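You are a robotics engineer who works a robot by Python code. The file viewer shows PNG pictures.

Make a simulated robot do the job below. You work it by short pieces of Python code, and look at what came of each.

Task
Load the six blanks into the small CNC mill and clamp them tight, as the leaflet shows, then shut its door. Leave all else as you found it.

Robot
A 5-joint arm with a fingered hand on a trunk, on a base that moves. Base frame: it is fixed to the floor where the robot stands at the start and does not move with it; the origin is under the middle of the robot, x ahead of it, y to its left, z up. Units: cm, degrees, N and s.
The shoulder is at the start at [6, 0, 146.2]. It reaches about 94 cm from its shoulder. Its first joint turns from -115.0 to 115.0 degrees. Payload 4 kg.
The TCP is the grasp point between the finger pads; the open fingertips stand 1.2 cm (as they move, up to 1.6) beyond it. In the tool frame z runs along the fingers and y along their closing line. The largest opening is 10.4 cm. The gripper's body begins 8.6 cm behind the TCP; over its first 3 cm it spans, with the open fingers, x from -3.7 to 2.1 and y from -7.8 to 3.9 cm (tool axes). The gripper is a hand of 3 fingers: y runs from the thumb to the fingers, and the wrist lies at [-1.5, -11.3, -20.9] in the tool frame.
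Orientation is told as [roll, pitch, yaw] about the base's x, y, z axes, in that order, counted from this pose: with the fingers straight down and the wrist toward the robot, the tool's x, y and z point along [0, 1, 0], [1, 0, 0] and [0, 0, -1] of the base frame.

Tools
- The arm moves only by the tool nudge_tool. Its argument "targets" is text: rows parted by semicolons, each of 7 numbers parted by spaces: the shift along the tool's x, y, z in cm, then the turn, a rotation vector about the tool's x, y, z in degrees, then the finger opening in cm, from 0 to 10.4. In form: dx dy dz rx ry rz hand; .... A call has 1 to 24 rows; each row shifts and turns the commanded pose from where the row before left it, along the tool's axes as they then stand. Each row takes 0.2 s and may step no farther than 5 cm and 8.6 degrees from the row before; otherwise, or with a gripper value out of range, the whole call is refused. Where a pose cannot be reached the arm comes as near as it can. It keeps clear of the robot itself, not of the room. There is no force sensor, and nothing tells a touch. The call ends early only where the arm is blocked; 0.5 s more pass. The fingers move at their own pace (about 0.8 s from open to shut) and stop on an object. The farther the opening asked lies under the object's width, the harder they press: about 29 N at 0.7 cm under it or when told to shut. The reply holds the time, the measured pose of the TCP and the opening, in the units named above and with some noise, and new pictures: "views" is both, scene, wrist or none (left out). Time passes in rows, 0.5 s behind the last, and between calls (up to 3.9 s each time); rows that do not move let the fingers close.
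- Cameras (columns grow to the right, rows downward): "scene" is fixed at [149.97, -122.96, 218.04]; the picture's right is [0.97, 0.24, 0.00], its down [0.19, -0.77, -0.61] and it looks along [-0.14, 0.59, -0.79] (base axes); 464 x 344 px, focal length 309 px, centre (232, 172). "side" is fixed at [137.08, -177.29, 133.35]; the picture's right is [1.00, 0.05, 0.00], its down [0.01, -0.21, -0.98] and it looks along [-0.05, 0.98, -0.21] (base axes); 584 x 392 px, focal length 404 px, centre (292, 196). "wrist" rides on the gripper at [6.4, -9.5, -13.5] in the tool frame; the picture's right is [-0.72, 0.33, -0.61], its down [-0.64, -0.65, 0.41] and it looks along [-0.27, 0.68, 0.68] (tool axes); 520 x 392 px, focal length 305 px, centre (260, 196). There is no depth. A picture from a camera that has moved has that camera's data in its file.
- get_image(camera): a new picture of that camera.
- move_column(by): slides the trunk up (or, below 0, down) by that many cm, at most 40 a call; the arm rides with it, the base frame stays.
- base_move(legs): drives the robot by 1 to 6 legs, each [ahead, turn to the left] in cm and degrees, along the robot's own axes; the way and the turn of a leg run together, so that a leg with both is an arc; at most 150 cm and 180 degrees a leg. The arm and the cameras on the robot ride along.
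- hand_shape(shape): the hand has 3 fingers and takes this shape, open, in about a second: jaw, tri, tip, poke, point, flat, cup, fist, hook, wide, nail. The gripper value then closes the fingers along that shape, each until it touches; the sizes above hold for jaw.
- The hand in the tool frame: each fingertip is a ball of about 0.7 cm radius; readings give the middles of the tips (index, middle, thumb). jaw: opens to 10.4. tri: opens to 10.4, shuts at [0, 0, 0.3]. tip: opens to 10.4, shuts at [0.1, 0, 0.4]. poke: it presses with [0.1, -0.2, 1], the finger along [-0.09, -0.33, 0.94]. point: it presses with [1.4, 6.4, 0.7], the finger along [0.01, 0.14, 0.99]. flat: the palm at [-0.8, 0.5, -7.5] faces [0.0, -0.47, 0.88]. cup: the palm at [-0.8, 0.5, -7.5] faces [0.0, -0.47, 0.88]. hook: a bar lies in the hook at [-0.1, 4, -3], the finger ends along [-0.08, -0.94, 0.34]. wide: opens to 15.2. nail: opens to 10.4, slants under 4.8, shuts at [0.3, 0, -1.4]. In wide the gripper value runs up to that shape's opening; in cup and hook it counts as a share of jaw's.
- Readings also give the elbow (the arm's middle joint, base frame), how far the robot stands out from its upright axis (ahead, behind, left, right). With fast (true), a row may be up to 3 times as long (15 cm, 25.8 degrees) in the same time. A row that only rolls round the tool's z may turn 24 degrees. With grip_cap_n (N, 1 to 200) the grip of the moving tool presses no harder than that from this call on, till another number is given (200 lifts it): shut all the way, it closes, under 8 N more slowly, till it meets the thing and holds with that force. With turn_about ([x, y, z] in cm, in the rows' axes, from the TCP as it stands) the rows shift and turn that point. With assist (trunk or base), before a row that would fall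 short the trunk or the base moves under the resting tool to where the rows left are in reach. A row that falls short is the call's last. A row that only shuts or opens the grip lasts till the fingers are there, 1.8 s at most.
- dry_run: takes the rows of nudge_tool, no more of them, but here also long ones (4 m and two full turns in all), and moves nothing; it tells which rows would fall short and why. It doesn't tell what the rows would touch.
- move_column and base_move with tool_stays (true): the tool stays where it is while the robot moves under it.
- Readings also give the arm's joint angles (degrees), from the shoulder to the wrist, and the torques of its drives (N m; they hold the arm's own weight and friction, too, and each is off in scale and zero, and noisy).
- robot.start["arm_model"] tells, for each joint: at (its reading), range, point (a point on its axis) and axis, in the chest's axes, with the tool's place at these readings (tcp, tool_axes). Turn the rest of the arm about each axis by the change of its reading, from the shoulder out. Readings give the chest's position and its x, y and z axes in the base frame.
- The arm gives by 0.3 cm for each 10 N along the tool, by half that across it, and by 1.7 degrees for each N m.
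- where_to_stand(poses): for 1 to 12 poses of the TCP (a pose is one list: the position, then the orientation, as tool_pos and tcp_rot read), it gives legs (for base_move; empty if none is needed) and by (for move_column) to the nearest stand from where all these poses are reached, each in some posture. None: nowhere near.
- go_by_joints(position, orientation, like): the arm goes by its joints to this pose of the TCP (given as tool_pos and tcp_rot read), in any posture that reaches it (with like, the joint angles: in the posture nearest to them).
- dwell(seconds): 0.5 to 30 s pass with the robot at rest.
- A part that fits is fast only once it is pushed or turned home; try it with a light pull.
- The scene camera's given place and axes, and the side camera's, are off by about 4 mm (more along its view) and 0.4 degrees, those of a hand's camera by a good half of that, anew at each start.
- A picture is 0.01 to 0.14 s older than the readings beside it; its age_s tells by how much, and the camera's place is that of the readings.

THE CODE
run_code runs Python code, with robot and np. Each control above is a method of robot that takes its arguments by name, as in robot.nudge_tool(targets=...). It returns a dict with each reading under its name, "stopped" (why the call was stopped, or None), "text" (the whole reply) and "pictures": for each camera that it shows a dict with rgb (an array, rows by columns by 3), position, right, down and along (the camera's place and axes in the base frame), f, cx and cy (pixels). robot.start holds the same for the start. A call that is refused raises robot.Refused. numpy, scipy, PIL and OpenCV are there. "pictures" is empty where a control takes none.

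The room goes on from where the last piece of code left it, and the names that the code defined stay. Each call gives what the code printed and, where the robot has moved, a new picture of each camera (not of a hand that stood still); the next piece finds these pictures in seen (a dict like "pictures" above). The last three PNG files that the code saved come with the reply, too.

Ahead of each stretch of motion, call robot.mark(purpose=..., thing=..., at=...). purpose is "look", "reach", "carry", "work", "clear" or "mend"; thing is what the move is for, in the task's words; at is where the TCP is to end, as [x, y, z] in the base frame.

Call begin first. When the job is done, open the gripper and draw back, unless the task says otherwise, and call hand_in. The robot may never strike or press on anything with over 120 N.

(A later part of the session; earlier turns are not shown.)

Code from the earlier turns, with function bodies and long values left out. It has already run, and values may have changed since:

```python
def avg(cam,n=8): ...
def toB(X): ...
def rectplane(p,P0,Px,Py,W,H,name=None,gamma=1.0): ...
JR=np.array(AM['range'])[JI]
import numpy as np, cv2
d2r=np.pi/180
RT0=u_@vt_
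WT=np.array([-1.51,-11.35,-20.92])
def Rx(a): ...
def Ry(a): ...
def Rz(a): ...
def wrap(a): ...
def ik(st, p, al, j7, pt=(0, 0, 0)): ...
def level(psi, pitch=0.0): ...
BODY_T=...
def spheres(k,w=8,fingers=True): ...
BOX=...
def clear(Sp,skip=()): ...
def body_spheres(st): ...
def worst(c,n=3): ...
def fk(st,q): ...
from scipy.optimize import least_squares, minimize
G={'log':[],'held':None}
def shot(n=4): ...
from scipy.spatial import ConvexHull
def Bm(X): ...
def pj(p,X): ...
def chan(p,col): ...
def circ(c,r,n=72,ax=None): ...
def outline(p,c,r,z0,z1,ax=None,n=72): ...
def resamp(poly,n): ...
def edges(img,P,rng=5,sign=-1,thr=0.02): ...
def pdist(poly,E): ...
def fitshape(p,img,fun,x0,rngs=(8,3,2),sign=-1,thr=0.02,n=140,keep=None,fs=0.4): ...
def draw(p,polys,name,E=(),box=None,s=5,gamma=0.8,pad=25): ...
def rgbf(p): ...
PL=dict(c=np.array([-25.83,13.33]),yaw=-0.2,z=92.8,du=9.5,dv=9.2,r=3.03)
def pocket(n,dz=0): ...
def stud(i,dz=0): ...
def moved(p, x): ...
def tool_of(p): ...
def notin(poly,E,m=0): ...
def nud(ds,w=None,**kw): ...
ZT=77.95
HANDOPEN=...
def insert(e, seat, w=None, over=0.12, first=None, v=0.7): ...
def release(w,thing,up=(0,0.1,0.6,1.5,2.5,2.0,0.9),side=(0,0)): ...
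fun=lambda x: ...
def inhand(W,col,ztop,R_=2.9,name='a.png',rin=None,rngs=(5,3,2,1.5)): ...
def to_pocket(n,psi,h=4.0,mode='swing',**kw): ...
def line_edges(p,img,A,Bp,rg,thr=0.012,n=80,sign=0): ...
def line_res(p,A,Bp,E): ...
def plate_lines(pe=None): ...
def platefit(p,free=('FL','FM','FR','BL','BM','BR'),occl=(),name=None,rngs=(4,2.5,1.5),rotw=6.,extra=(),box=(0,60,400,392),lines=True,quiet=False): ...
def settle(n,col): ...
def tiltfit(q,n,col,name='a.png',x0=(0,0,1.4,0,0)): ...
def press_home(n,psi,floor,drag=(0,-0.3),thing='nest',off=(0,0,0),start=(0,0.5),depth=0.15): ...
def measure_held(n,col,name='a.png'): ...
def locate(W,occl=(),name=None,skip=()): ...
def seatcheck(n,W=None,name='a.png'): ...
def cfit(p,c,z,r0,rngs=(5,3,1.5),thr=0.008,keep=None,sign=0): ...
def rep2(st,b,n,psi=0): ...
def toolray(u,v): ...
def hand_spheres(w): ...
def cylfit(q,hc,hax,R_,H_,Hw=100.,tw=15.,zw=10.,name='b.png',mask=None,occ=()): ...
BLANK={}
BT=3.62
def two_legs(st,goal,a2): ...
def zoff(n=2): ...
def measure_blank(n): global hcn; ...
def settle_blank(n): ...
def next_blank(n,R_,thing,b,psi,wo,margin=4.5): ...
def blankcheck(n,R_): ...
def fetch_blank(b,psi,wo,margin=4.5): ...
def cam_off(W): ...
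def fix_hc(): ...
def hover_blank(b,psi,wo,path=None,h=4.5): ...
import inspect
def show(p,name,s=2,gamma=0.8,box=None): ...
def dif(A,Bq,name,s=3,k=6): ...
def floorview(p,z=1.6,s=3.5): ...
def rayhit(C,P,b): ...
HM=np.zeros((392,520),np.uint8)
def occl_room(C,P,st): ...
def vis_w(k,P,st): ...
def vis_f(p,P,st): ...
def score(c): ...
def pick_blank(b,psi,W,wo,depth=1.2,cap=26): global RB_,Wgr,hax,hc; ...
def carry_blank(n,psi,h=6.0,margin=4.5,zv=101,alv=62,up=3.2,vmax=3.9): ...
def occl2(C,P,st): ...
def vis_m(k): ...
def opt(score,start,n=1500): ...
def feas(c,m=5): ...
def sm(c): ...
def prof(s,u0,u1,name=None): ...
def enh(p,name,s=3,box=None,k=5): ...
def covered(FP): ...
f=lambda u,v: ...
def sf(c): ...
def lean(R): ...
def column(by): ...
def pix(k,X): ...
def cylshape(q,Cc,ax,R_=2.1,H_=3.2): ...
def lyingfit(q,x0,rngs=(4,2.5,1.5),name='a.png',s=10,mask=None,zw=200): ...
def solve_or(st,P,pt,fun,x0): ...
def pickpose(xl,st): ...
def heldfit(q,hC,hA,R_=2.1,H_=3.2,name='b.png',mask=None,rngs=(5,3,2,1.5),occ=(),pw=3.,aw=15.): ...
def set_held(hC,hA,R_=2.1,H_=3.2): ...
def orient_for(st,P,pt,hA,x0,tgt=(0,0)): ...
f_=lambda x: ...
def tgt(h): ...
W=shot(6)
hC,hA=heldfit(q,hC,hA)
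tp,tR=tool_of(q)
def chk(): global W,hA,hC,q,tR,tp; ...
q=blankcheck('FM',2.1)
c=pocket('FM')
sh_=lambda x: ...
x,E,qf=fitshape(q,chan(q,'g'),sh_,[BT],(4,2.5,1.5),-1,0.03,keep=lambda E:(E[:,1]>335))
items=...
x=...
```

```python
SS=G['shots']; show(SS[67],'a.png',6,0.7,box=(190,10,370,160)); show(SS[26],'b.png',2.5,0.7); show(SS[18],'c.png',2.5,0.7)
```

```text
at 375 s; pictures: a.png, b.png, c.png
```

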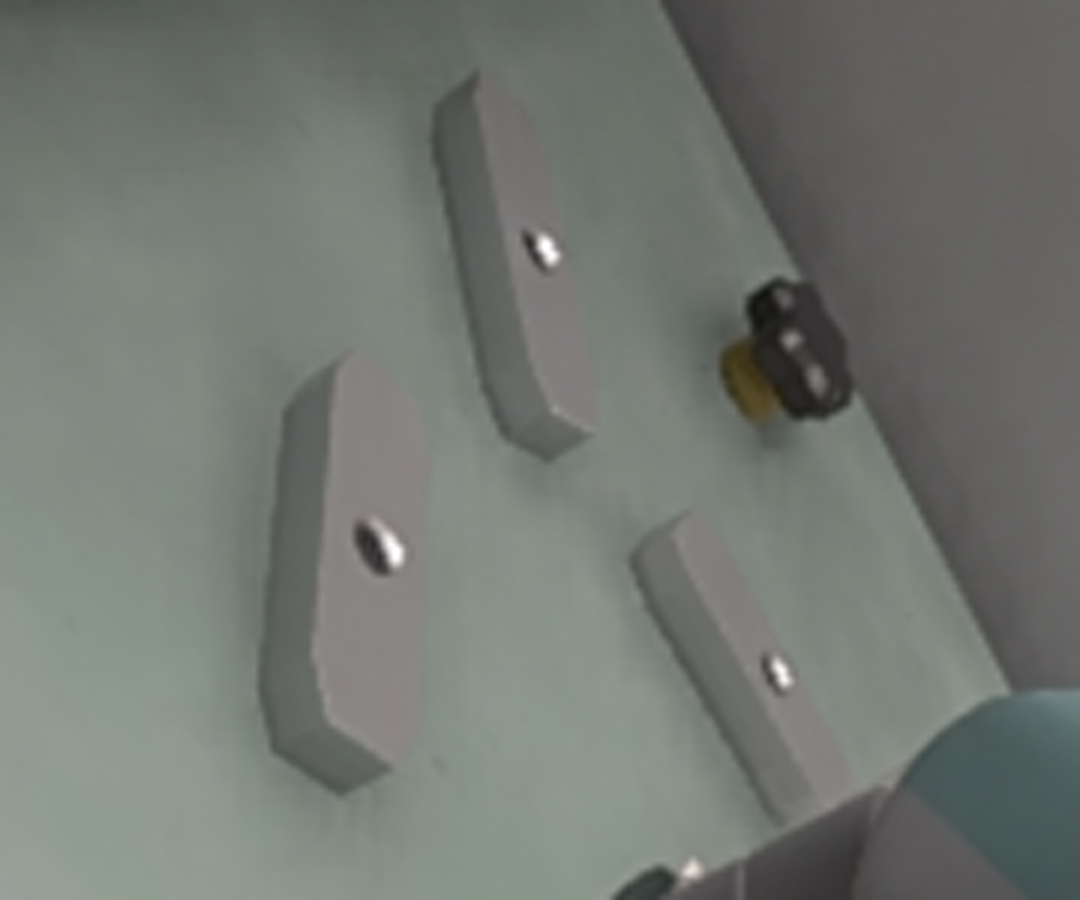

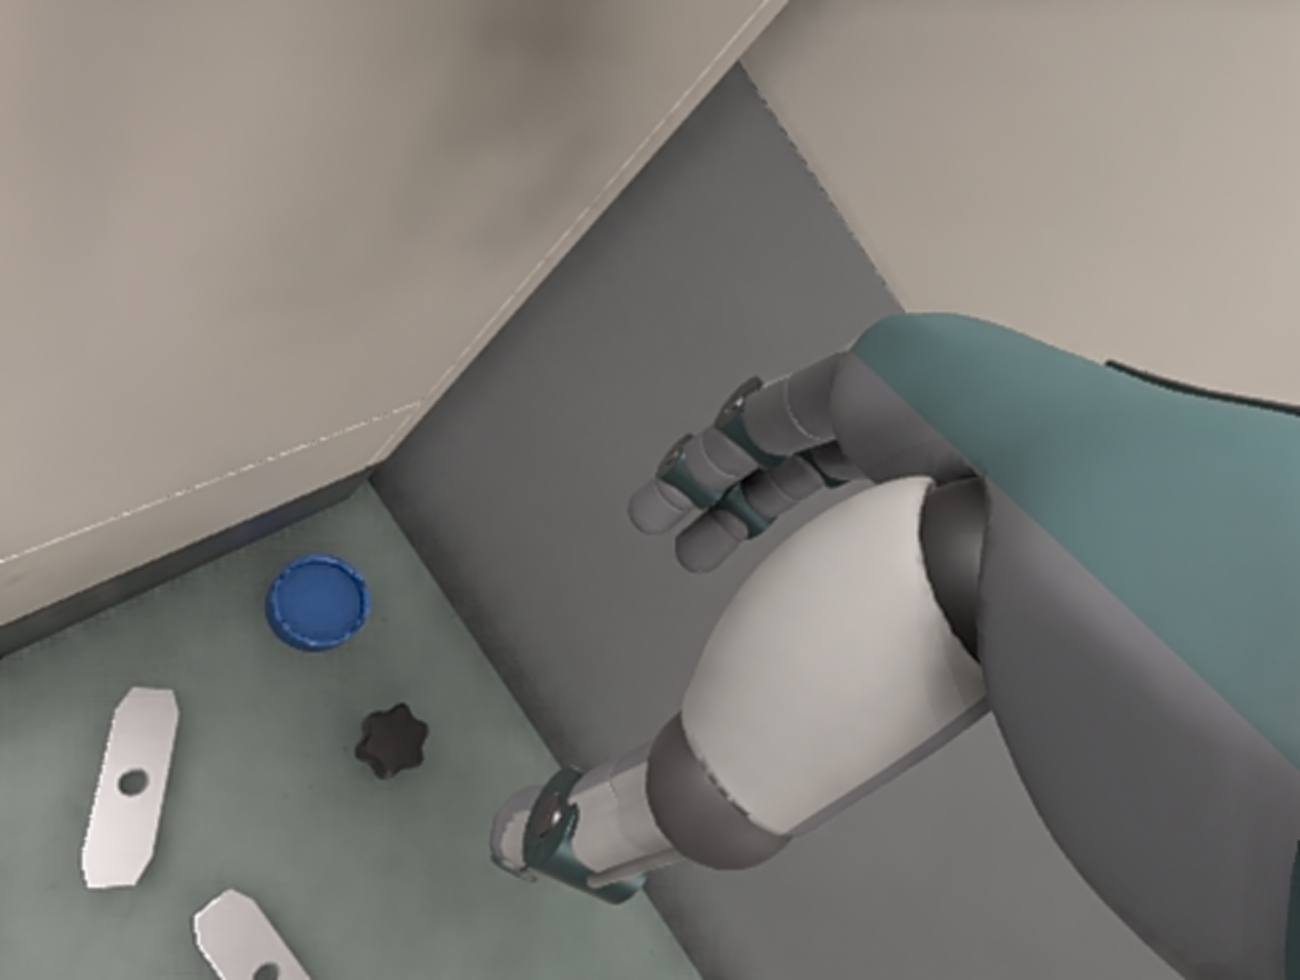

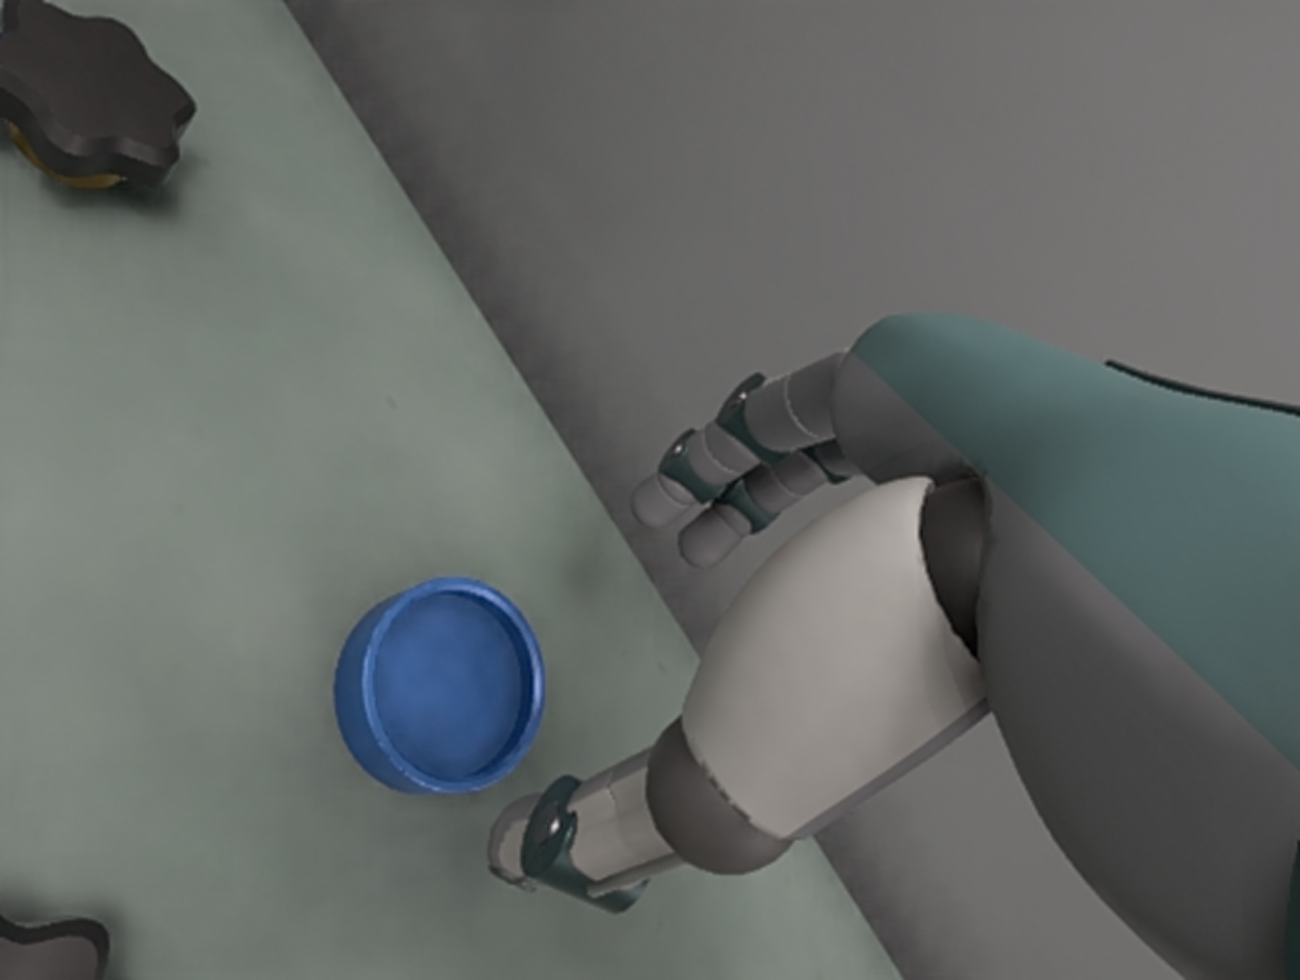

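```python
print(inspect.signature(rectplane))
for i in (40,41,42,43,0,1,34,33,17): print(i,SS[i]['t'],toB(SS[i]['position']).round(0))
show(SS[41],'a.png',2.5,0.8); show(SS[34],'b.png',2.5,0.7); show(SS[17],'c.png',2.5,0.7)
```

```text
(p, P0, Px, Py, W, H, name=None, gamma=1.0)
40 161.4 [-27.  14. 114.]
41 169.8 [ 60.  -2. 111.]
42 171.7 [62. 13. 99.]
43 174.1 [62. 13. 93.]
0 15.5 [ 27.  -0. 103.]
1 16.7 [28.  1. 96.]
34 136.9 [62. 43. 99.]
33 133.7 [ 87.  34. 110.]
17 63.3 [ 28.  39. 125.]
at 375 s; pictures: a.png, b.png, c.png
```

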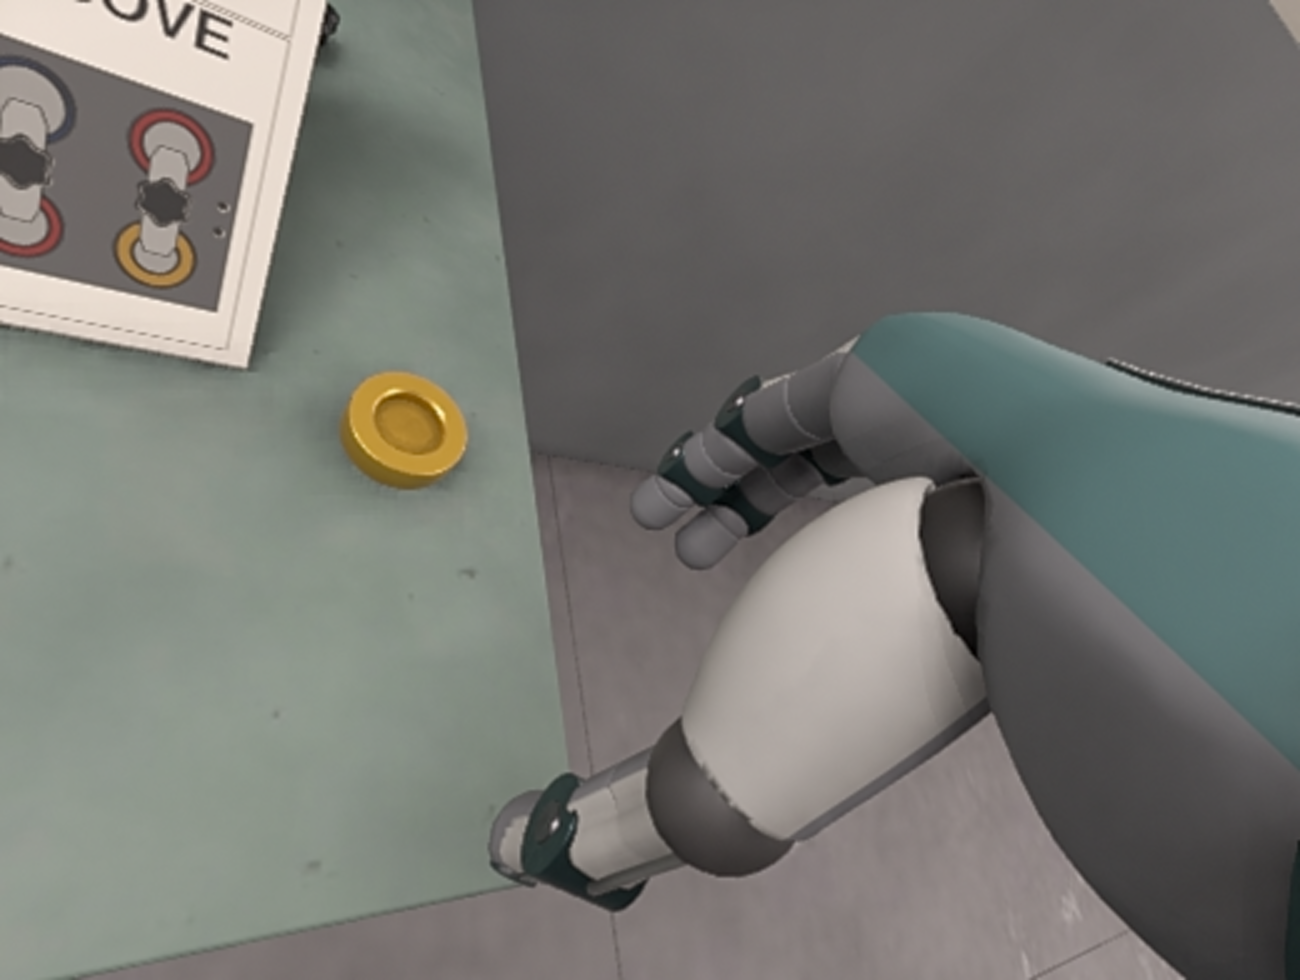

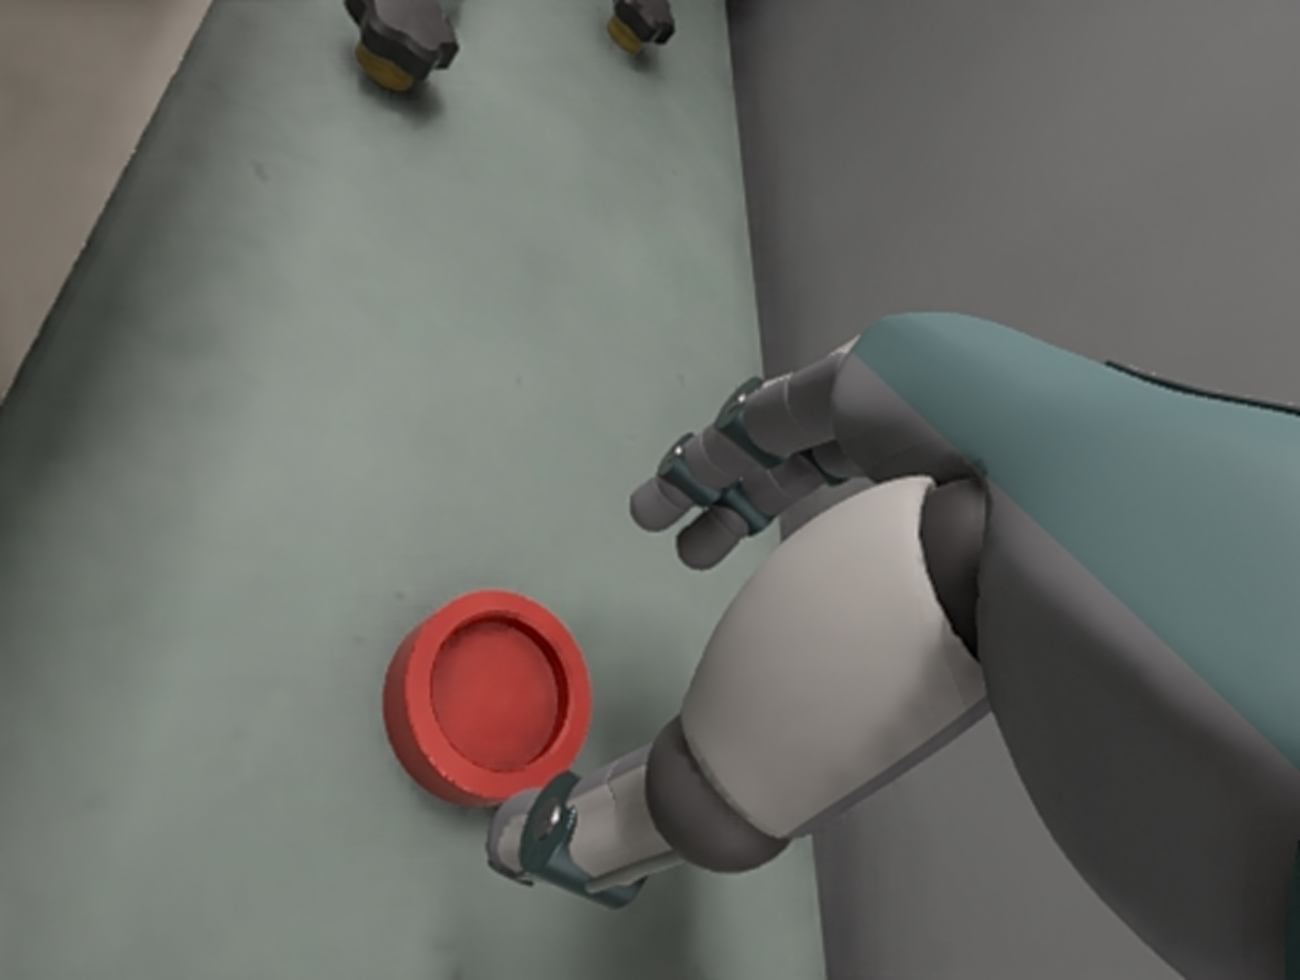

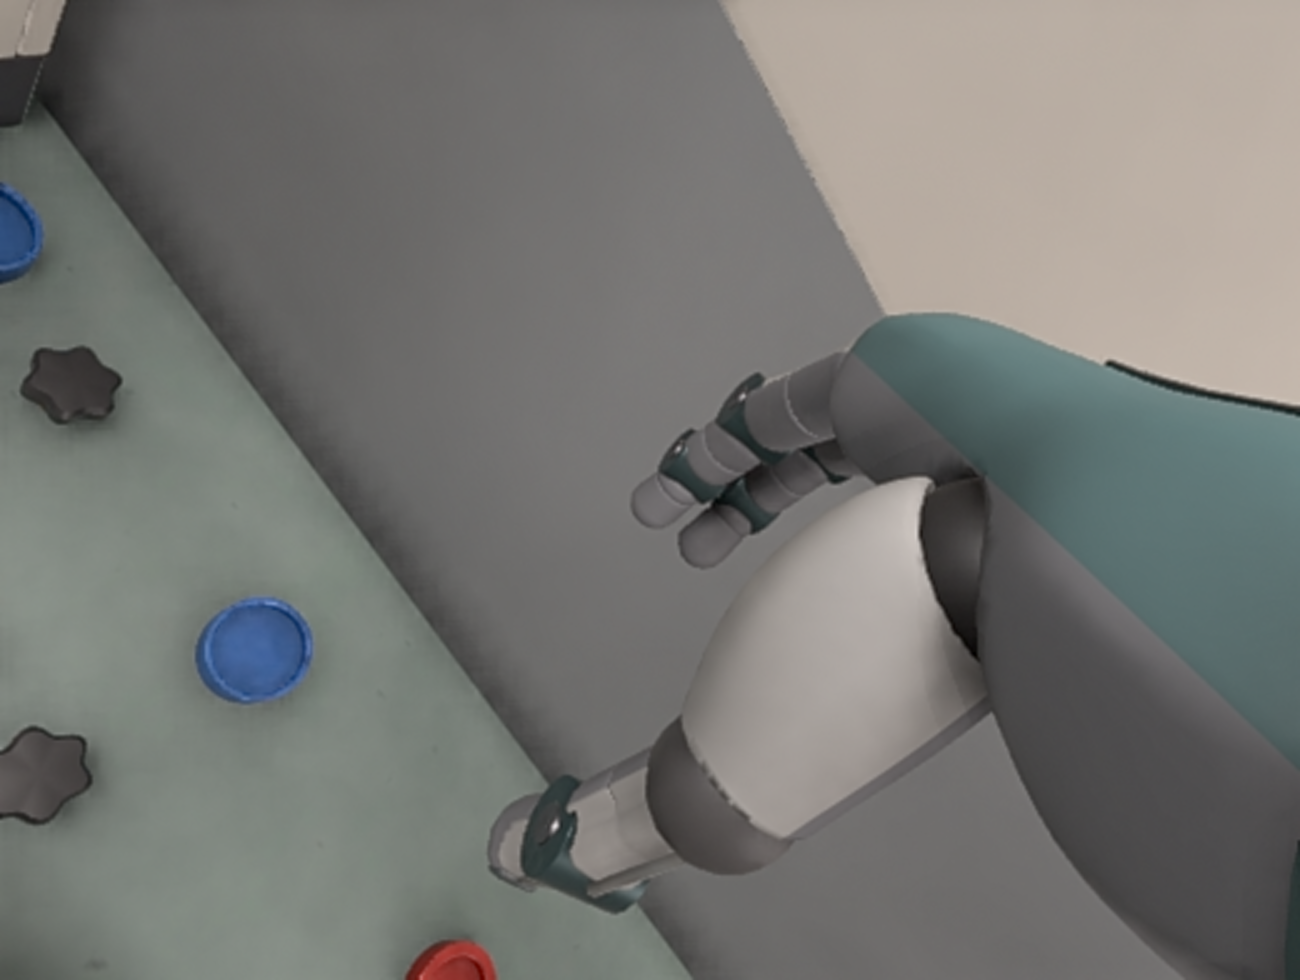

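```python
SD=np.array([4.7,1.45,0.9,1.0,1.2,0.65])  # half length, half width, half end flat, chamfer length, thickness, hole radius
def strap_poly(d=None):
    L,Wd,We,Lc,T,rh=SD if d is None else d
    return np.array([[L,-We],[L,We],[L-Lc,Wd],[-L+Lc,Wd],[-L,We],[-L,-We],[-L+Lc,-Wd],[L-Lc,-Wd]])
def strap_R(ang): return Rz(90+ang)
def strap_shapes(q,Ct,R,d=None):
    # Ct: centre of the top face, R: columns long, wide, up
    d=SD if d is None else d; P=strap_poly(d); top=Ct+np.c_[P,np.zeros(8)]@R.T; bot=top-R[:,2]*d[4]
    a=pj(q,np.vstack([top,bot])); return [a[ConvexHull(a).vertices],pj(q,top),pj(q,circ(Ct,d[5],36,R[:,2]))]
def strap_edges(q,sh,rg,masks=(),thr=0.006):
    ig=rgbf(q); n=lambda P:int(np.clip(np.linalg.norm(np.diff(np.vstack([P,P[:1]]),axis=0),axis=1).sum()/1.5,16,260))
    E0=edges(ig,resamp(sh[0],n(sh[0])),rg,0,thr); E1=edges(ig,resamp(sh[1],n(sh[1])),min(rg,3),0,thr); E2=edges(ig,resamp(sh[2],n(sh[2])),min(rg,2.5),0,thr)
    if len(E0): E0=E0[pdist(sh[1],E0)>2]
    Es=[E0,E1,E2]
    for m in masks: Es=[E[notin(m,E,1)] for E in Es]
    return Es
def rob(d,c): return np.sign(d)*c*np.sqrt(np.log1p((d/c)**2))
STR={1:np.array([12.3,32.7,32.]),2:np.array([9.5,46.7,51.]),3:np.array([21.2,46.7,90.])}
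obs=[(67,1),(67,2),(67,3),(68,1),(68,2),(68,3),(26,2),(26,3),(62,2),(57,1),(57,2),(52,1),(52,3)]
ids=sorted({i for i,_ in obs})
x=np.r_[SD,STR[1],STR[2],STR[3],np.zeros(6*len(ids))]
def unpack(x,i,n):
    q=moved(SS[i],x[15+6*ids.index(i):21+6*ids.index(i)]); s=x[3+3*n:6+3*n]; return q,strap_shapes(q,np.array([s[0],s[1],ZT+x[4]]),strap_R(s[2]),x[:6])
for rg in (6,4,2.5,1.5):
    Es=[strap_edges(*unpack(x,i,n),rg,[HANDOPEN]) for i,n in obs]
    def res(x):
        out=[]
        for (i,n),E in zip(obs,Es):
            q,sh=unpack(x,i,n); out+=[pdist(s,e) for s,e in zip(sh,E) if len(e)]
        c=x[15:].reshape(-1,6); return np.r_[rob(np.concatenate(out),max(.4,rg/5)),(c[:,:3]*4).ravel(),(c[:,3:]*4).ravel()]
    x=least_squares(res,x,max_nfev=12).x
print(x[:6]); print(x[6:15].reshape(3,3)); print(x[15:].reshape(-1,6))
SD=x[:6].copy(); STR={n:x[3+3*n:6+3*n].copy() for n in(1,2,3)}
for nm,i in (('a.png',67),('b.png',26)):
    sh=[];E=[]
    for (j,n),e in zip(obs,Es):
        if j==i: sh+=unpack(x,j,n)[1]; E+=list(e)
    draw(SS[i],sh,nm,np.vstack(E),s=7,pad=8)
```

```text
[4.62 1.41 0.9  1.17 1.42 0.33]
[[12.28 33.2  32.65]
 [ 9.39 46.5  50.95]
 [21.14 46.48 91.11]]
[[-0.04 -0.14  0.16 -0.08  0.02  0.07]
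 [ 0.09  0.9  -0.16 -0.39  0.18 -0.21]
 [-0.06 -0.15 -0.11  0.07  0.04 -0.03]
 [ 0.05 -0.08 -0.02 -0.05 -0.03 -0.03]
 [-0.03 -0.31 -0.08 -0.02 -0.03  0.06]
 [-0.02 -0.22 -0.05  0.19 -0.04 -0.01]]
at 375 s; pictures: a.png, b.png
```

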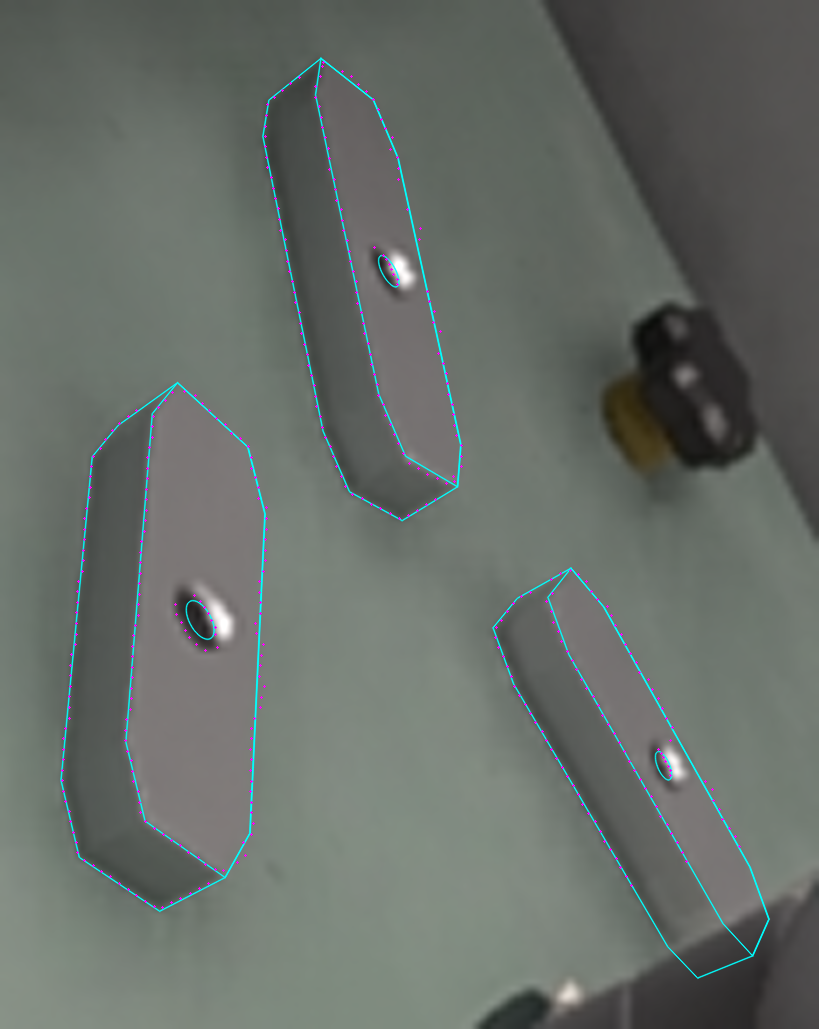

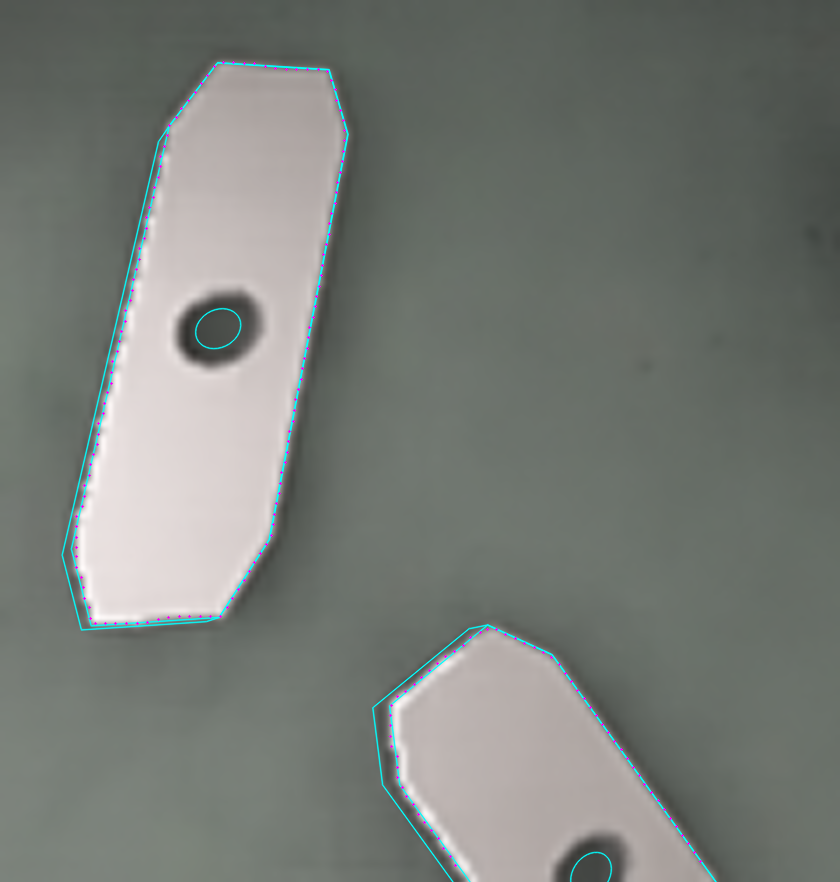

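```python
SD[5]=0.6
S9=avg('scene',8); D9=avg('side',8)
def ovl(p,name,s=6):
    k=fk(G['st'],G['q']); Sp=spheres(k,G['w'],False); q_=pj(p,Sp[:,:3]); z=(Bm(Sp[:,:3])-p['position'])@p['along']
    a=np.linspace(0,2*np.pi,30); polys=[c+np.c_[np.cos(a),np.sin(a)]*r_*p['f']/d for c,r_,d in zip(q_[9::1],Sp[9::1,3],z[9::1])]
    m=np.zeros((p['rgb'].shape[0]*4,p['rgb'].shape[1]*4),np.uint8)
    for P in polys: cv2.fillPoly(m,[(P*4).astype(np.int32)],1)
    cs=[c[:,0]/4. for c in cv2.findContours(m,cv2.RETR_LIST,cv2.CHAIN_APPROX_NONE)[0]]
    draw(p,cs,name,s=s,pad=20); print(p['f']/z[20])
ovl(S9,'a.png',8); ovl(D9,'b.png',7)
```

```text
2.349709566897837
3.0135774742529247
at 375 s; pictures: a.png, b.png
```

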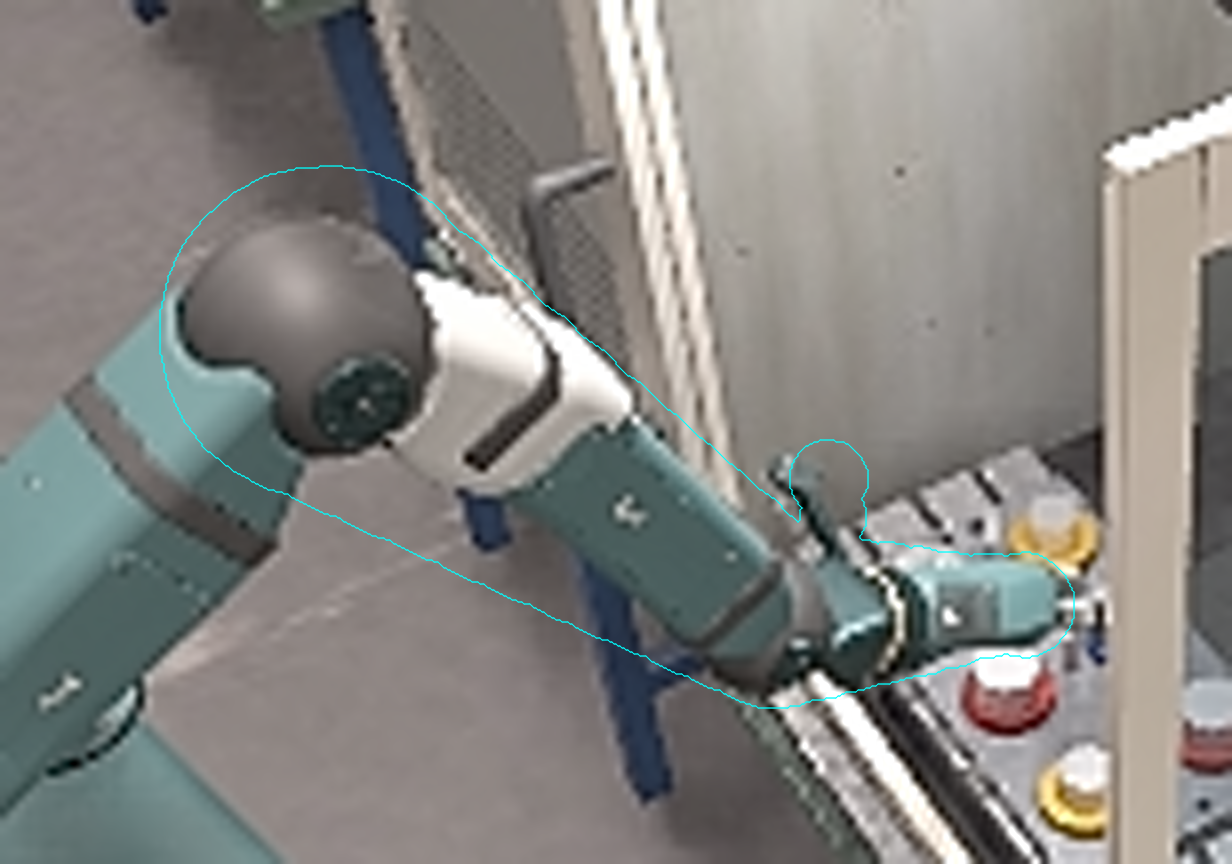

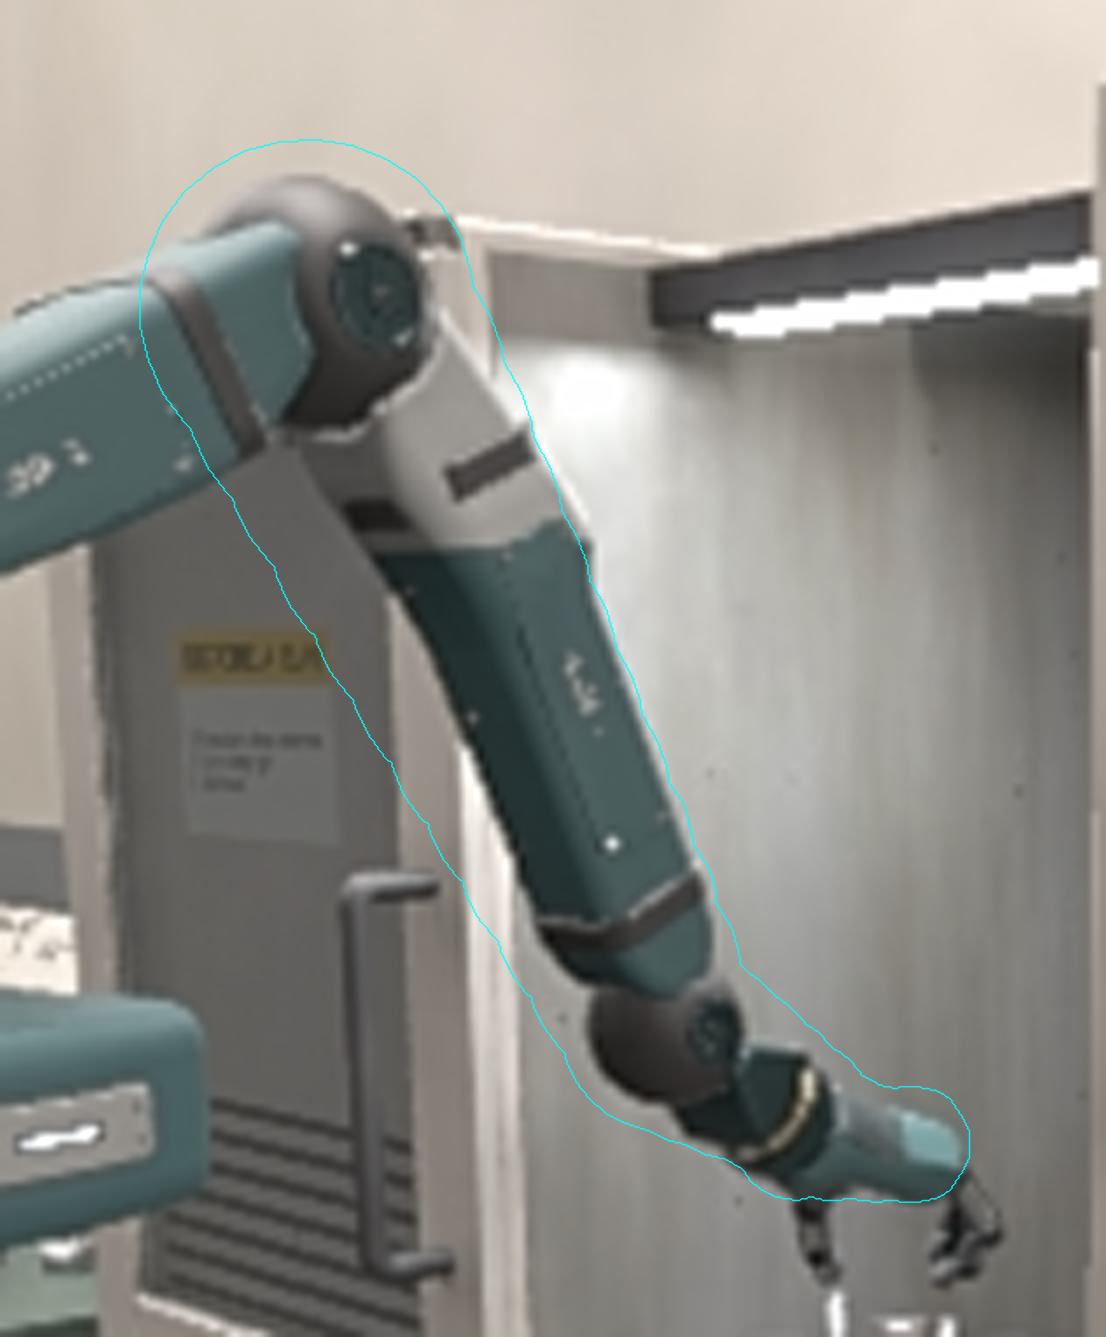

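```python
BODY_T=np.vstack([BODY_T[:13],[[7.0,-11.0,-15.0,1.8]]]) if len(BODY_T)==13 else BODY_T
BOX['tray']=(6,30.2,0.5,17.3,78,79.6)
def stand_for(P,theta,r,head,zs,o,pt):
    # stand from which the arm plane has the direction theta at P
    az=(90+theta); Ra=Rz(az)@Ry(o[0])@Rx(o[1])@RT0; Wp=np.asarray(P,float)+Ra@(WT-np.asarray(pt)); d=np.array([np.cos(az*d2r),np.sin(az*d2r)])
    S=Wp[:2]-r*d; return np.array([S[0]-6*np.cos(head*d2r),S[1]-6*np.sin(head*d2r),head,zs])
PTS=np.array([-0.15,0,0.35])
for n in (1,2):
    for ps in (-10,0,10,15,20):
        o=level(ps); P=np.array([*STR[n][:2],ZT+0.95]); row=[]
        for r_ in (40,50,58):
            s=stand_for(P,STR[n][2]-ps,r_,min(90,STR[n][2]-ps+90-20),131.7,o,PTS); k=ik(s,P,*o,PTS)
            c=worst(clear(spheres(k,10.4),('table','foot')),2); b=worst(clear(body_spheres(s),('floor',)),1)
            row.append((s[:3].round(0).tolist(),round(k['D']),c,b[0][:2]))
        print(n,ps); [print('    ',r_) for r_ in row]
```

```text
1 -10
     ([49.0, -10.0, 90.0], 51, [('leaf', -1.0, 28), ('rwall2', 6.5, 40)], ('leg2', -5.0))
     ([56.0, -17.0, 90.0], 59, [('leaf', -1.0, 28), ('rwall2', 6.5, 40)], ('leg2', -4.6))
     ([61.0, -23.0, 90.0], 66, [('leaf', -1.0, 28), ('rwall2', 6.5, 40)], ('leg2', -3.8))
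1 0
     ([41.0, -15.0, 90.0], 51, [('leaf', 1.4, 28), ('rwall2', 5.9, 40)], ('leg2', 3.4))
     ([47.0, -24.0, 90.0], 59, [('leaf', 1.4, 28), ('rwall2', 5.9, 40)], ('leg2', 4.5))
     ([51.0, -30.0, 90.0], 66, [('leaf', 1.4, 28), ('rwall2', 5.9, 40)], ('leg2', 7.6))
1 10
     ([33.0, -20.0, 90.0], 51, [('leaf', 3.6, 28), ('rwall2', 5.4, 40)], ('leg2', 13.2))
     ([36.0, -29.0, 90.0], 59, [('leaf', 3.6, 28), ('rwall2', 5.4, 40)], ('leg2', 15.7))
     ([39.0, -37.0, 90.0], 66, [('leaf', 3.6, 28), ('rwall2', 5.4, 40)], ('leg2', 19.2))
1 15
     ([28.0, -22.0, 88.0], 51, [('leaf', 4.8, 28), ('rwall2', 5.2, 40)], ('rwall', 11.2))
     ([31.0, -32.0, 88.0], 59, [('leaf', 4.8, 28), ('rwall2', 5.2, 40)], ('rwall', 19.7))
     ([33.0, -39.0, 88.0], 66, [('leaf', 4.8, 28), ('rwall2', 5.2, 40)], ('leg2', 25.1))
1 20
     ([23.0, -24.0, 83.0], 51, [('rwall2', 4.9, 40), ('rwall', 5.4, 40)], ('rwall', 8.4))
     ([25.0, -34.0, 83.0], 59, [('rwall2', 4.9, 40), ('rwall', 5.4, 40)], ('leg1', 17.2))
     ([27.0, -41.0, 83.0], 66, [('rwall2', 4.9, 40), ('rwall', 5.4, 40)], ('leg1', 24.2))
2 -10
     ([56.0, 17.0, 90.0], 51, [('leaf', 1.0, 18), ('rwall2', 2.3, 40)], ('leg2', -8.4))
     ([65.0, 12.0, 90.0], 59, [('leaf', 0.0, 18), ('rwall2', 2.3, 40)], ('leg2', -8.4))
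     ([72.0, 8.0, 90.0], 66, [('leaf', -1.5, 17), ('rwall2', 2.3, 40)], ('leg2', -6.7))
2 0
     ([50.0, 9.0, 90.0], 51, [('leaf', -0.5, 18), ('rwall2', 1.9, 40)], ('leg2', -8.4))
     ([58.0, 3.0, 90.0], 59, [('leaf', -2.3, 18), ('rwall2', 1.9, 40)], ('leg2', -6.5))
     ([64.0, -2.0, 90.0], 66, [('leaf', -3.6, 18), ('rwall2', 1.9, 40)], ('leg2', -7.9))
2 10
     ([43.0, 2.0, 90.0], 51, [('leaf', -0.4, 18), ('rwall2', 1.5, 40)], ('table', -4.2))
     ([50.0, -6.0, 90.0], 59, [('leaf', -2.0, 18), ('rwall2', 1.5, 40)], ('leg2', -8.1))
     ([55.0, -12.0, 90.0], 66, [('leaf', -3.1, 18), ('rwall2', 1.5, 40)], ('leg2', -7.9))
2 15
     ([40.0, -1.0, 90.0], 51, [('leaf', 0.2, 18), ('rwall2', 1.3, 40)], ('table', -1.0))
     ([46.0, -9.0, 90.0], 59, [('leaf', -0.9, 18), ('rwall2', 1.3, 40)], ('leg2', -3.7))
     ([50.0, -16.0, 90.0], 66, [('leaf', -1.5, 18), ('rwall2', 1.3, 40)], ('leg2', -3.0))
2 20
     ([36.0, -4.0, 90.0], 51, [('rwall2', 1.1, 40), ('leaf', 1.2, 18)], ('table', 2.2))
     ([41.0, -13.0, 90.0], 59, [('leaf', 0.6, 18), ('rwall2', 1.1, 40)], ('leg2', 2.2))
     ([45.0, -20.0, 90.0], 66, [('leaf', 0.1, 18), ('rwall2', 1.1, 40)], ('leg2', 3.2))
at 375 s; pictures: none, as the robot has not moved
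```

```python
def bodyclear(s):
    Sp=body_spheres(s); Sp=Sp[(Sp[:,2]<s[3]+4)|(Sp[:,2]<20)]
    return worst(clear(Sp,('floor',)),1)[0]
print('pick strap3')
for th,ps,du in [(-12,15,-1),(-8,15,-1),(-8,20,-1),(-8,20,0),(-4,20,-1),(0,20,-1),(0,22,-1.5),(-8,15,-2)]:
    o=level(ps); P=np.array([STR[3][0]+du,STR[3][1],ZT+0.95]); out=[]
    for r_,zs in ((52,131.7),(58,131.7),(62,122)):
        best=None
        for h in range(-10,180,10):
            s=stand_for(P,th,r_,h,zs,o,PTS); k=ik(s,P,*o,PTS)
            if k['q'][0]<-91 or k['q'][0]>110: continue
            b=bodyclear(s)
            if best is None or b[1]>best[0][1]: best=(b,s,k)
        b,s,k=best; c=worst(clear(spheres(k,4.5),('table','foot')),2); out.append((s.round(0).tolist(),round(k['D']),c,b[:2]))
    print(th,ps,du); [print('    ',r_) for r_ in out]
print('place on stud 1')
for th in (45,50,54,58):
    for r_ in (45,55):
        o=level(22); P=stud(0,BT+0.95); s=stand_for(P,th,r_,th+5,131.7,o,PTS); k=ik(s,P,*o,PTS); print(th,r_,s.round(0),round(k['D']),worst(clear(spheres(k,4.5),('stud1','bFL','bBL')),3),bodyclear(s))
```

```text
pick strap3
-12 15 -1
     ([12.0, -20.0, 140.0, 132.0], 61, [('leaf', -0.2, 19), ('rwall', 2.8, 3)], ('leg1', 0.2))
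     ([10.0, -26.0, 130.0, 132.0], 66, [('leaf', -0.1, 20), ('rwall', 2.8, 5)], ('leg1', 4.0))
     ([7.0, -31.0, 110.0, 122.0], 66, [('leaf', -0.1, 20), ('rwall', 2.9, 6)], ('leg1', 6.8))
-8 15 -1
     ([15.0, -21.0, 130.0, 132.0], 61, [('leaf', -1.1, 19), ('rwall', 6.3, 3)], ('leg1', 3.6))
     ([14.0, -28.0, 120.0, 132.0], 66, [('leaf', -0.9, 20), ('rwall', 6.2, 5)], ('leg1', 7.1))
     ([13.0, -32.0, 120.0, 122.0], 66, [('leaf', -0.9, 20), ('rwall', 6.3, 6)], ('leg1', 10.1))
-8 20 -1
     ([15.0, -22.0, 130.0, 132.0], 61, [('leaf', -0.5, 20), ('rwall', 5.9, 4)], ('leg1', 3.7))
     ([13.0, -28.0, 120.0, 132.0], 66, [('leaf', -0.5, 20), ('rwall', 5.8, 5)], ('leg1', 7.3))
     ([13.0, -32.0, 130.0, 122.0], 66, [('leaf', -0.5, 20), ('rwall', 5.8, 6)], ('leg1', 10.3))
-8 20 0
     ([16.0, -22.0, 130.0, 132.0], 61, [('leaf', -1.5, 20), ('fin2', 6.7, 24)], ('leg1', 4.2))
     ([14.0, -28.0, 120.0, 132.0], 66, [('leaf', -1.5, 20), ('fin2', 6.7, 24)], ('leg1', 7.7))
     ([13.0, -32.0, 120.0, 122.0], 66, [('leaf', -1.5, 20), ('fin2', 6.7, 24)], ('leg1', 10.7))
-4 20 -1
     ([20.0, -21.0, 140.0, 132.0], 61, [('leaf', -1.4, 19), ('fin2', 7.3, 24)], ('leg1', 7.1))
     ([19.0, -27.0, 140.0, 132.0], 66, [('leaf', -1.4, 20), ('fin2', 7.3, 24)], ('leg1', 10.9))
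     ([18.0, -33.0, 120.0, 122.0], 66, [('leaf', -1.4, 20), ('fin2', 7.3, 24)], ('leg1', 13.5))
0 20 -1
     ([24.0, -22.0, 130.0, 132.0], 61, [('leaf', -2.3, 19), ('fin2', 6.9, 24)], ('leg1', 10.5))
     ([24.0, -28.0, 130.0, 132.0], 66, [('leaf', -2.2, 20), ('fin2', 6.9, 24)], ('leg1', 14.4))
     ([24.0, -32.0, 130.0, 122.0], 66, [('leaf', -2.2, 20), ('fin2', 6.9, 24)], ('leg1', 17.3))
0 22 -1.5
     ([23.0, -23.0, 130.0, 132.0], 61, [('leaf', -1.6, 19), ('fin2', 7.5, 24)], ('leg1', 10.1))
     ([23.0, -29.0, 130.0, 132.0], 66, [('leaf', -1.6, 20), ('fin2', 7.5, 24)], ('leg1', 14.2))
     ([24.0, -32.0, 140.0, 122.0], 66, [('leaf', -1.6, 20), ('fin2', 7.5, 24)], ('leg1', 17.0))
-8 15 -2
     ([14.0, -21.0, 130.0, 132.0], 61, [('leaf', -0.1, 19), ('rwall', 5.4, 4)], ('leg1', 3.1))
     ([13.0, -28.0, 120.0, 132.0], 66, [('leaf', 0.0, 20), ('rwall', 5.2, 5)], ('leg1', 6.7))
     ([13.0, -31.0, 130.0, 122.0], 66, [('leaf', 0.0, 20), ('rwall', 5.3, 6)], ('leg1', 9.7))
place on stud 1
45 45 [  1. -32.  50. 132.] 47 [('plate', 3.6, 35), ('bFM', 4.6, 56), ('stud2', 5.4, 57)] ('leg1', 3.1, 5)
45 55 [  8. -39.  50. 132.] 57 [('plate', 3.6, 35), ('bFM', 4.6, 56), ('stud2', 5.4, 57)] ('leg1', 12.1, 6)
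50 45 [  5. -29.  55. 132.] 47 [('plate', 3.6, 35), ('bFM', 4.5, 56), ('rwall', 4.6, 6)] ('leg1', 1.3, 5)
50 55 [ 13. -35.  55. 132.] 57 [('plate', 3.6, 35), ('bFM', 4.5, 56), ('rwall', 4.7, 8)] ('leg1', 10.2, 6)
54 45 [  8. -26.  59. 132.] 47 [('rwall', 2.1, 6), ('plate', 3.6, 35), ('bFM', 4.5, 57)] ('leg1', 0.4, 5)
54 55 [ 16. -32.  59. 132.] 57 [('rwall', 2.2, 8), ('plate', 3.6, 35), ('bFM', 4.5, 57)] ('leg1', 9.1, 6)
58 45 [ 10. -23.  63. 132.] 47 [('rwall', -0.3, 6), ('plate', 3.6, 35), ('bFM', 4.5, 57)] ('leg1', -1.0, 6)
58 55 [ 19. -28.  63. 132.] 57 [('rwall', -0.3, 8), ('plate', 3.6, 35), ('bFM', 4.5, 57)] ('leg1', 8.2, 6)
at 375 s; pictures: none, as the robot has not moved
```

```python
print(JR)
def flip(psi,pitch=0.):
    al,j7=level(psi,pitch); return 180-al,wrap(j7+180)
for ps in (-20,-8,8):
    o=flip(ps); R=Ry(o[0])@Rx(o[1])@RT0; print(ps,o,'closing',np.degrees(np.arctan2(R[1,1],R[0,1])).round(1),'pitch',R[2,1].round(3),'lean',lean(R).round(1))
print('flipped pick strap3')
for ps in (-10,-15,-20):
    o=flip(ps); P=np.array([*STR[3][:2],ZT+0.95])
    for r_,zs in ((58,131.7),(61,126),(64,118)):
        s=stand_for(P,1-ps,r_,88,zs,o,PTS); k=ik(s,P,*o,PTS); print(ps,s.round(1),k['q'].round(0),round(k['D']),worst(clear(spheres(k,4.5),('table','foot')),3),bodyclear(s)[:2])
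print('place on stud 3 from the left')
for th in (-42,-46,-50,-54):
    for r_ in (45,55):
        o=level(-22); P=stud(2,BT+0.95); s=stand_for(P,th,r_,0,131.7,o,PTS); k=ik(s,P,*o,PTS); print(th,r_,s.round(0),round(k['D']),worst(clear(spheres(k,4.5),('stud3','bFR','bBR','plate')),3),bodyclear(s))
```

```text
[[-112.  112.]
 [ -18.  155.]
 [   2.  147.]
 [-115.  115.]
 [-172.  172.]]
-20 (np.float64(129.82330786543466), np.float64(-154.64347681538766)) closing 160.0 pitch -0.0 lean -15.9
-8 (np.float64(127.4244100158603), np.float64(-169.96433655218624)) closing 172.0 pitch -0.0 lean -6.1
8 (np.float64(127.4244100158603), np.float64(169.96433655218624)) closing -172.0 pitch -0.0 lean 6.1
flipped pick strap3
-10 [ 27.6  -5.2  88.  131.7] [ -13.   94.   49.   75. -167.] 66 [('wall', 6.0, 20), ('leaf', 7.0, 14), ('fin2', 7.1, 40)] ('table', 2.4)
-10 [ 28.2  -8.1  88.  126. ] [ -13.   89.   48.   81. -167.] 66 [('leaf', 5.0, 14), ('wall', 6.0, 20), ('fin2', 7.1, 40)] ('table', 5.4)
-10 [ 28.8 -11.1  88.  118. ] [ -13.   82.   47.   89. -167.] 67 [('leaf', 2.0, 13), ('wall', 6.0, 20), ('fin2', 7.1, 40)] ('leg1', 7.7)
-15 [ 31.1  -4.   88.  131.7] [ -18.   94.   48.   76. -161.] 66 [('wall', 6.0, 20), ('leaf', 7.0, 14), ('fin2', 7.4, 40)] ('table', 1.3)
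-15 [ 31.9  -6.9  88.  126. ] [ -18.   89.   48.   82. -161.] 67 [('leaf', 4.9, 13), ('wall', 6.0, 20), ('fin2', 7.4, 40)] ('table', 4.2)
-15 [ 32.7  -9.8  88.  118. ] [ -18.   82.   47.   89. -161.] 67 [('leaf', 1.9, 13), ('wall', 6.0, 20), ('fin2', 7.4, 40)] ('table', 7.0)
-20 [ 34.4  -2.4  88.  131.7] [ -23.   95.   47.   77. -155.] 67 [('wall', 6.0, 20), ('leaf', 6.9, 14), ('fin2', 7.7, 40)] ('table', -0.3)
-20 [ 35.5  -5.2  88.  126. ] [ -23.   90.   46.   83. -155.] 67 [('leaf', 4.7, 13), ('wall', 6.0, 20), ('fin2', 7.7, 40)] ('table', 2.5)
-20 [ 36.5  -8.   88.  118. ] [ -23.   83.   46.   91. -155.] 67 [('leaf', 1.7, 13), ('wall', 6.0, 20), ('fin2', 7.7, 40)] ('leg2', 4.7)
place on stud 3 from the left
-42 45 [-59. -32.   0. 132.] 47 [('bFM', 4.7, 56), ('stud2', 5.3, 57), ('bBM', 5.5, 55)] ('handle', 4.0, 121)
-42 55 [-66. -39.   0. 132.] 57 [('bFM', 4.7, 56), ('stud2', 5.3, 57), ('bBM', 5.5, 55)] ('handle', 11.3, 126)
-46 45 [-62. -29.   0. 132.] 47 [('bFM', 4.6, 56), ('stud2', 5.2, 57), ('bBM', 5.3, 55)] ('handle', 1.3, 126)
-46 55 [-69. -36.   0. 132.] 57 [('bFM', 4.6, 56), ('stud2', 5.2, 57), ('bBM', 5.3, 55)] ('handle', 8.4, 126)
-50 45 [-65. -26.   0. 132.] 47 [('lbody', 4.4, 6), ('bFM', 4.6, 56), ('stud2', 5.0, 57)] ('handle', -1.7, 126)
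-50 55 [-73. -33.   0. 132.] 57 [('lbody', 4.5, 8), ('bFM', 4.6, 56), ('stud2', 5.0, 57)] ('handle', 6.6, 126)
-54 45 [-68. -23.   0. 132.] 47 [('lbody', 1.9, 6), ('bFM', 4.6, 56), ('stud2', 4.8, 57)] ('handle', -3.1, 126)
-54 55 [-76. -29.   0. 132.] 57 [('lbody', 2.0, 8), ('bFM', 4.6, 56), ('stud2', 4.8, 57)] ('leg0', 5.7, 11)
at 375 s; pictures: none, as the robot has not moved
```

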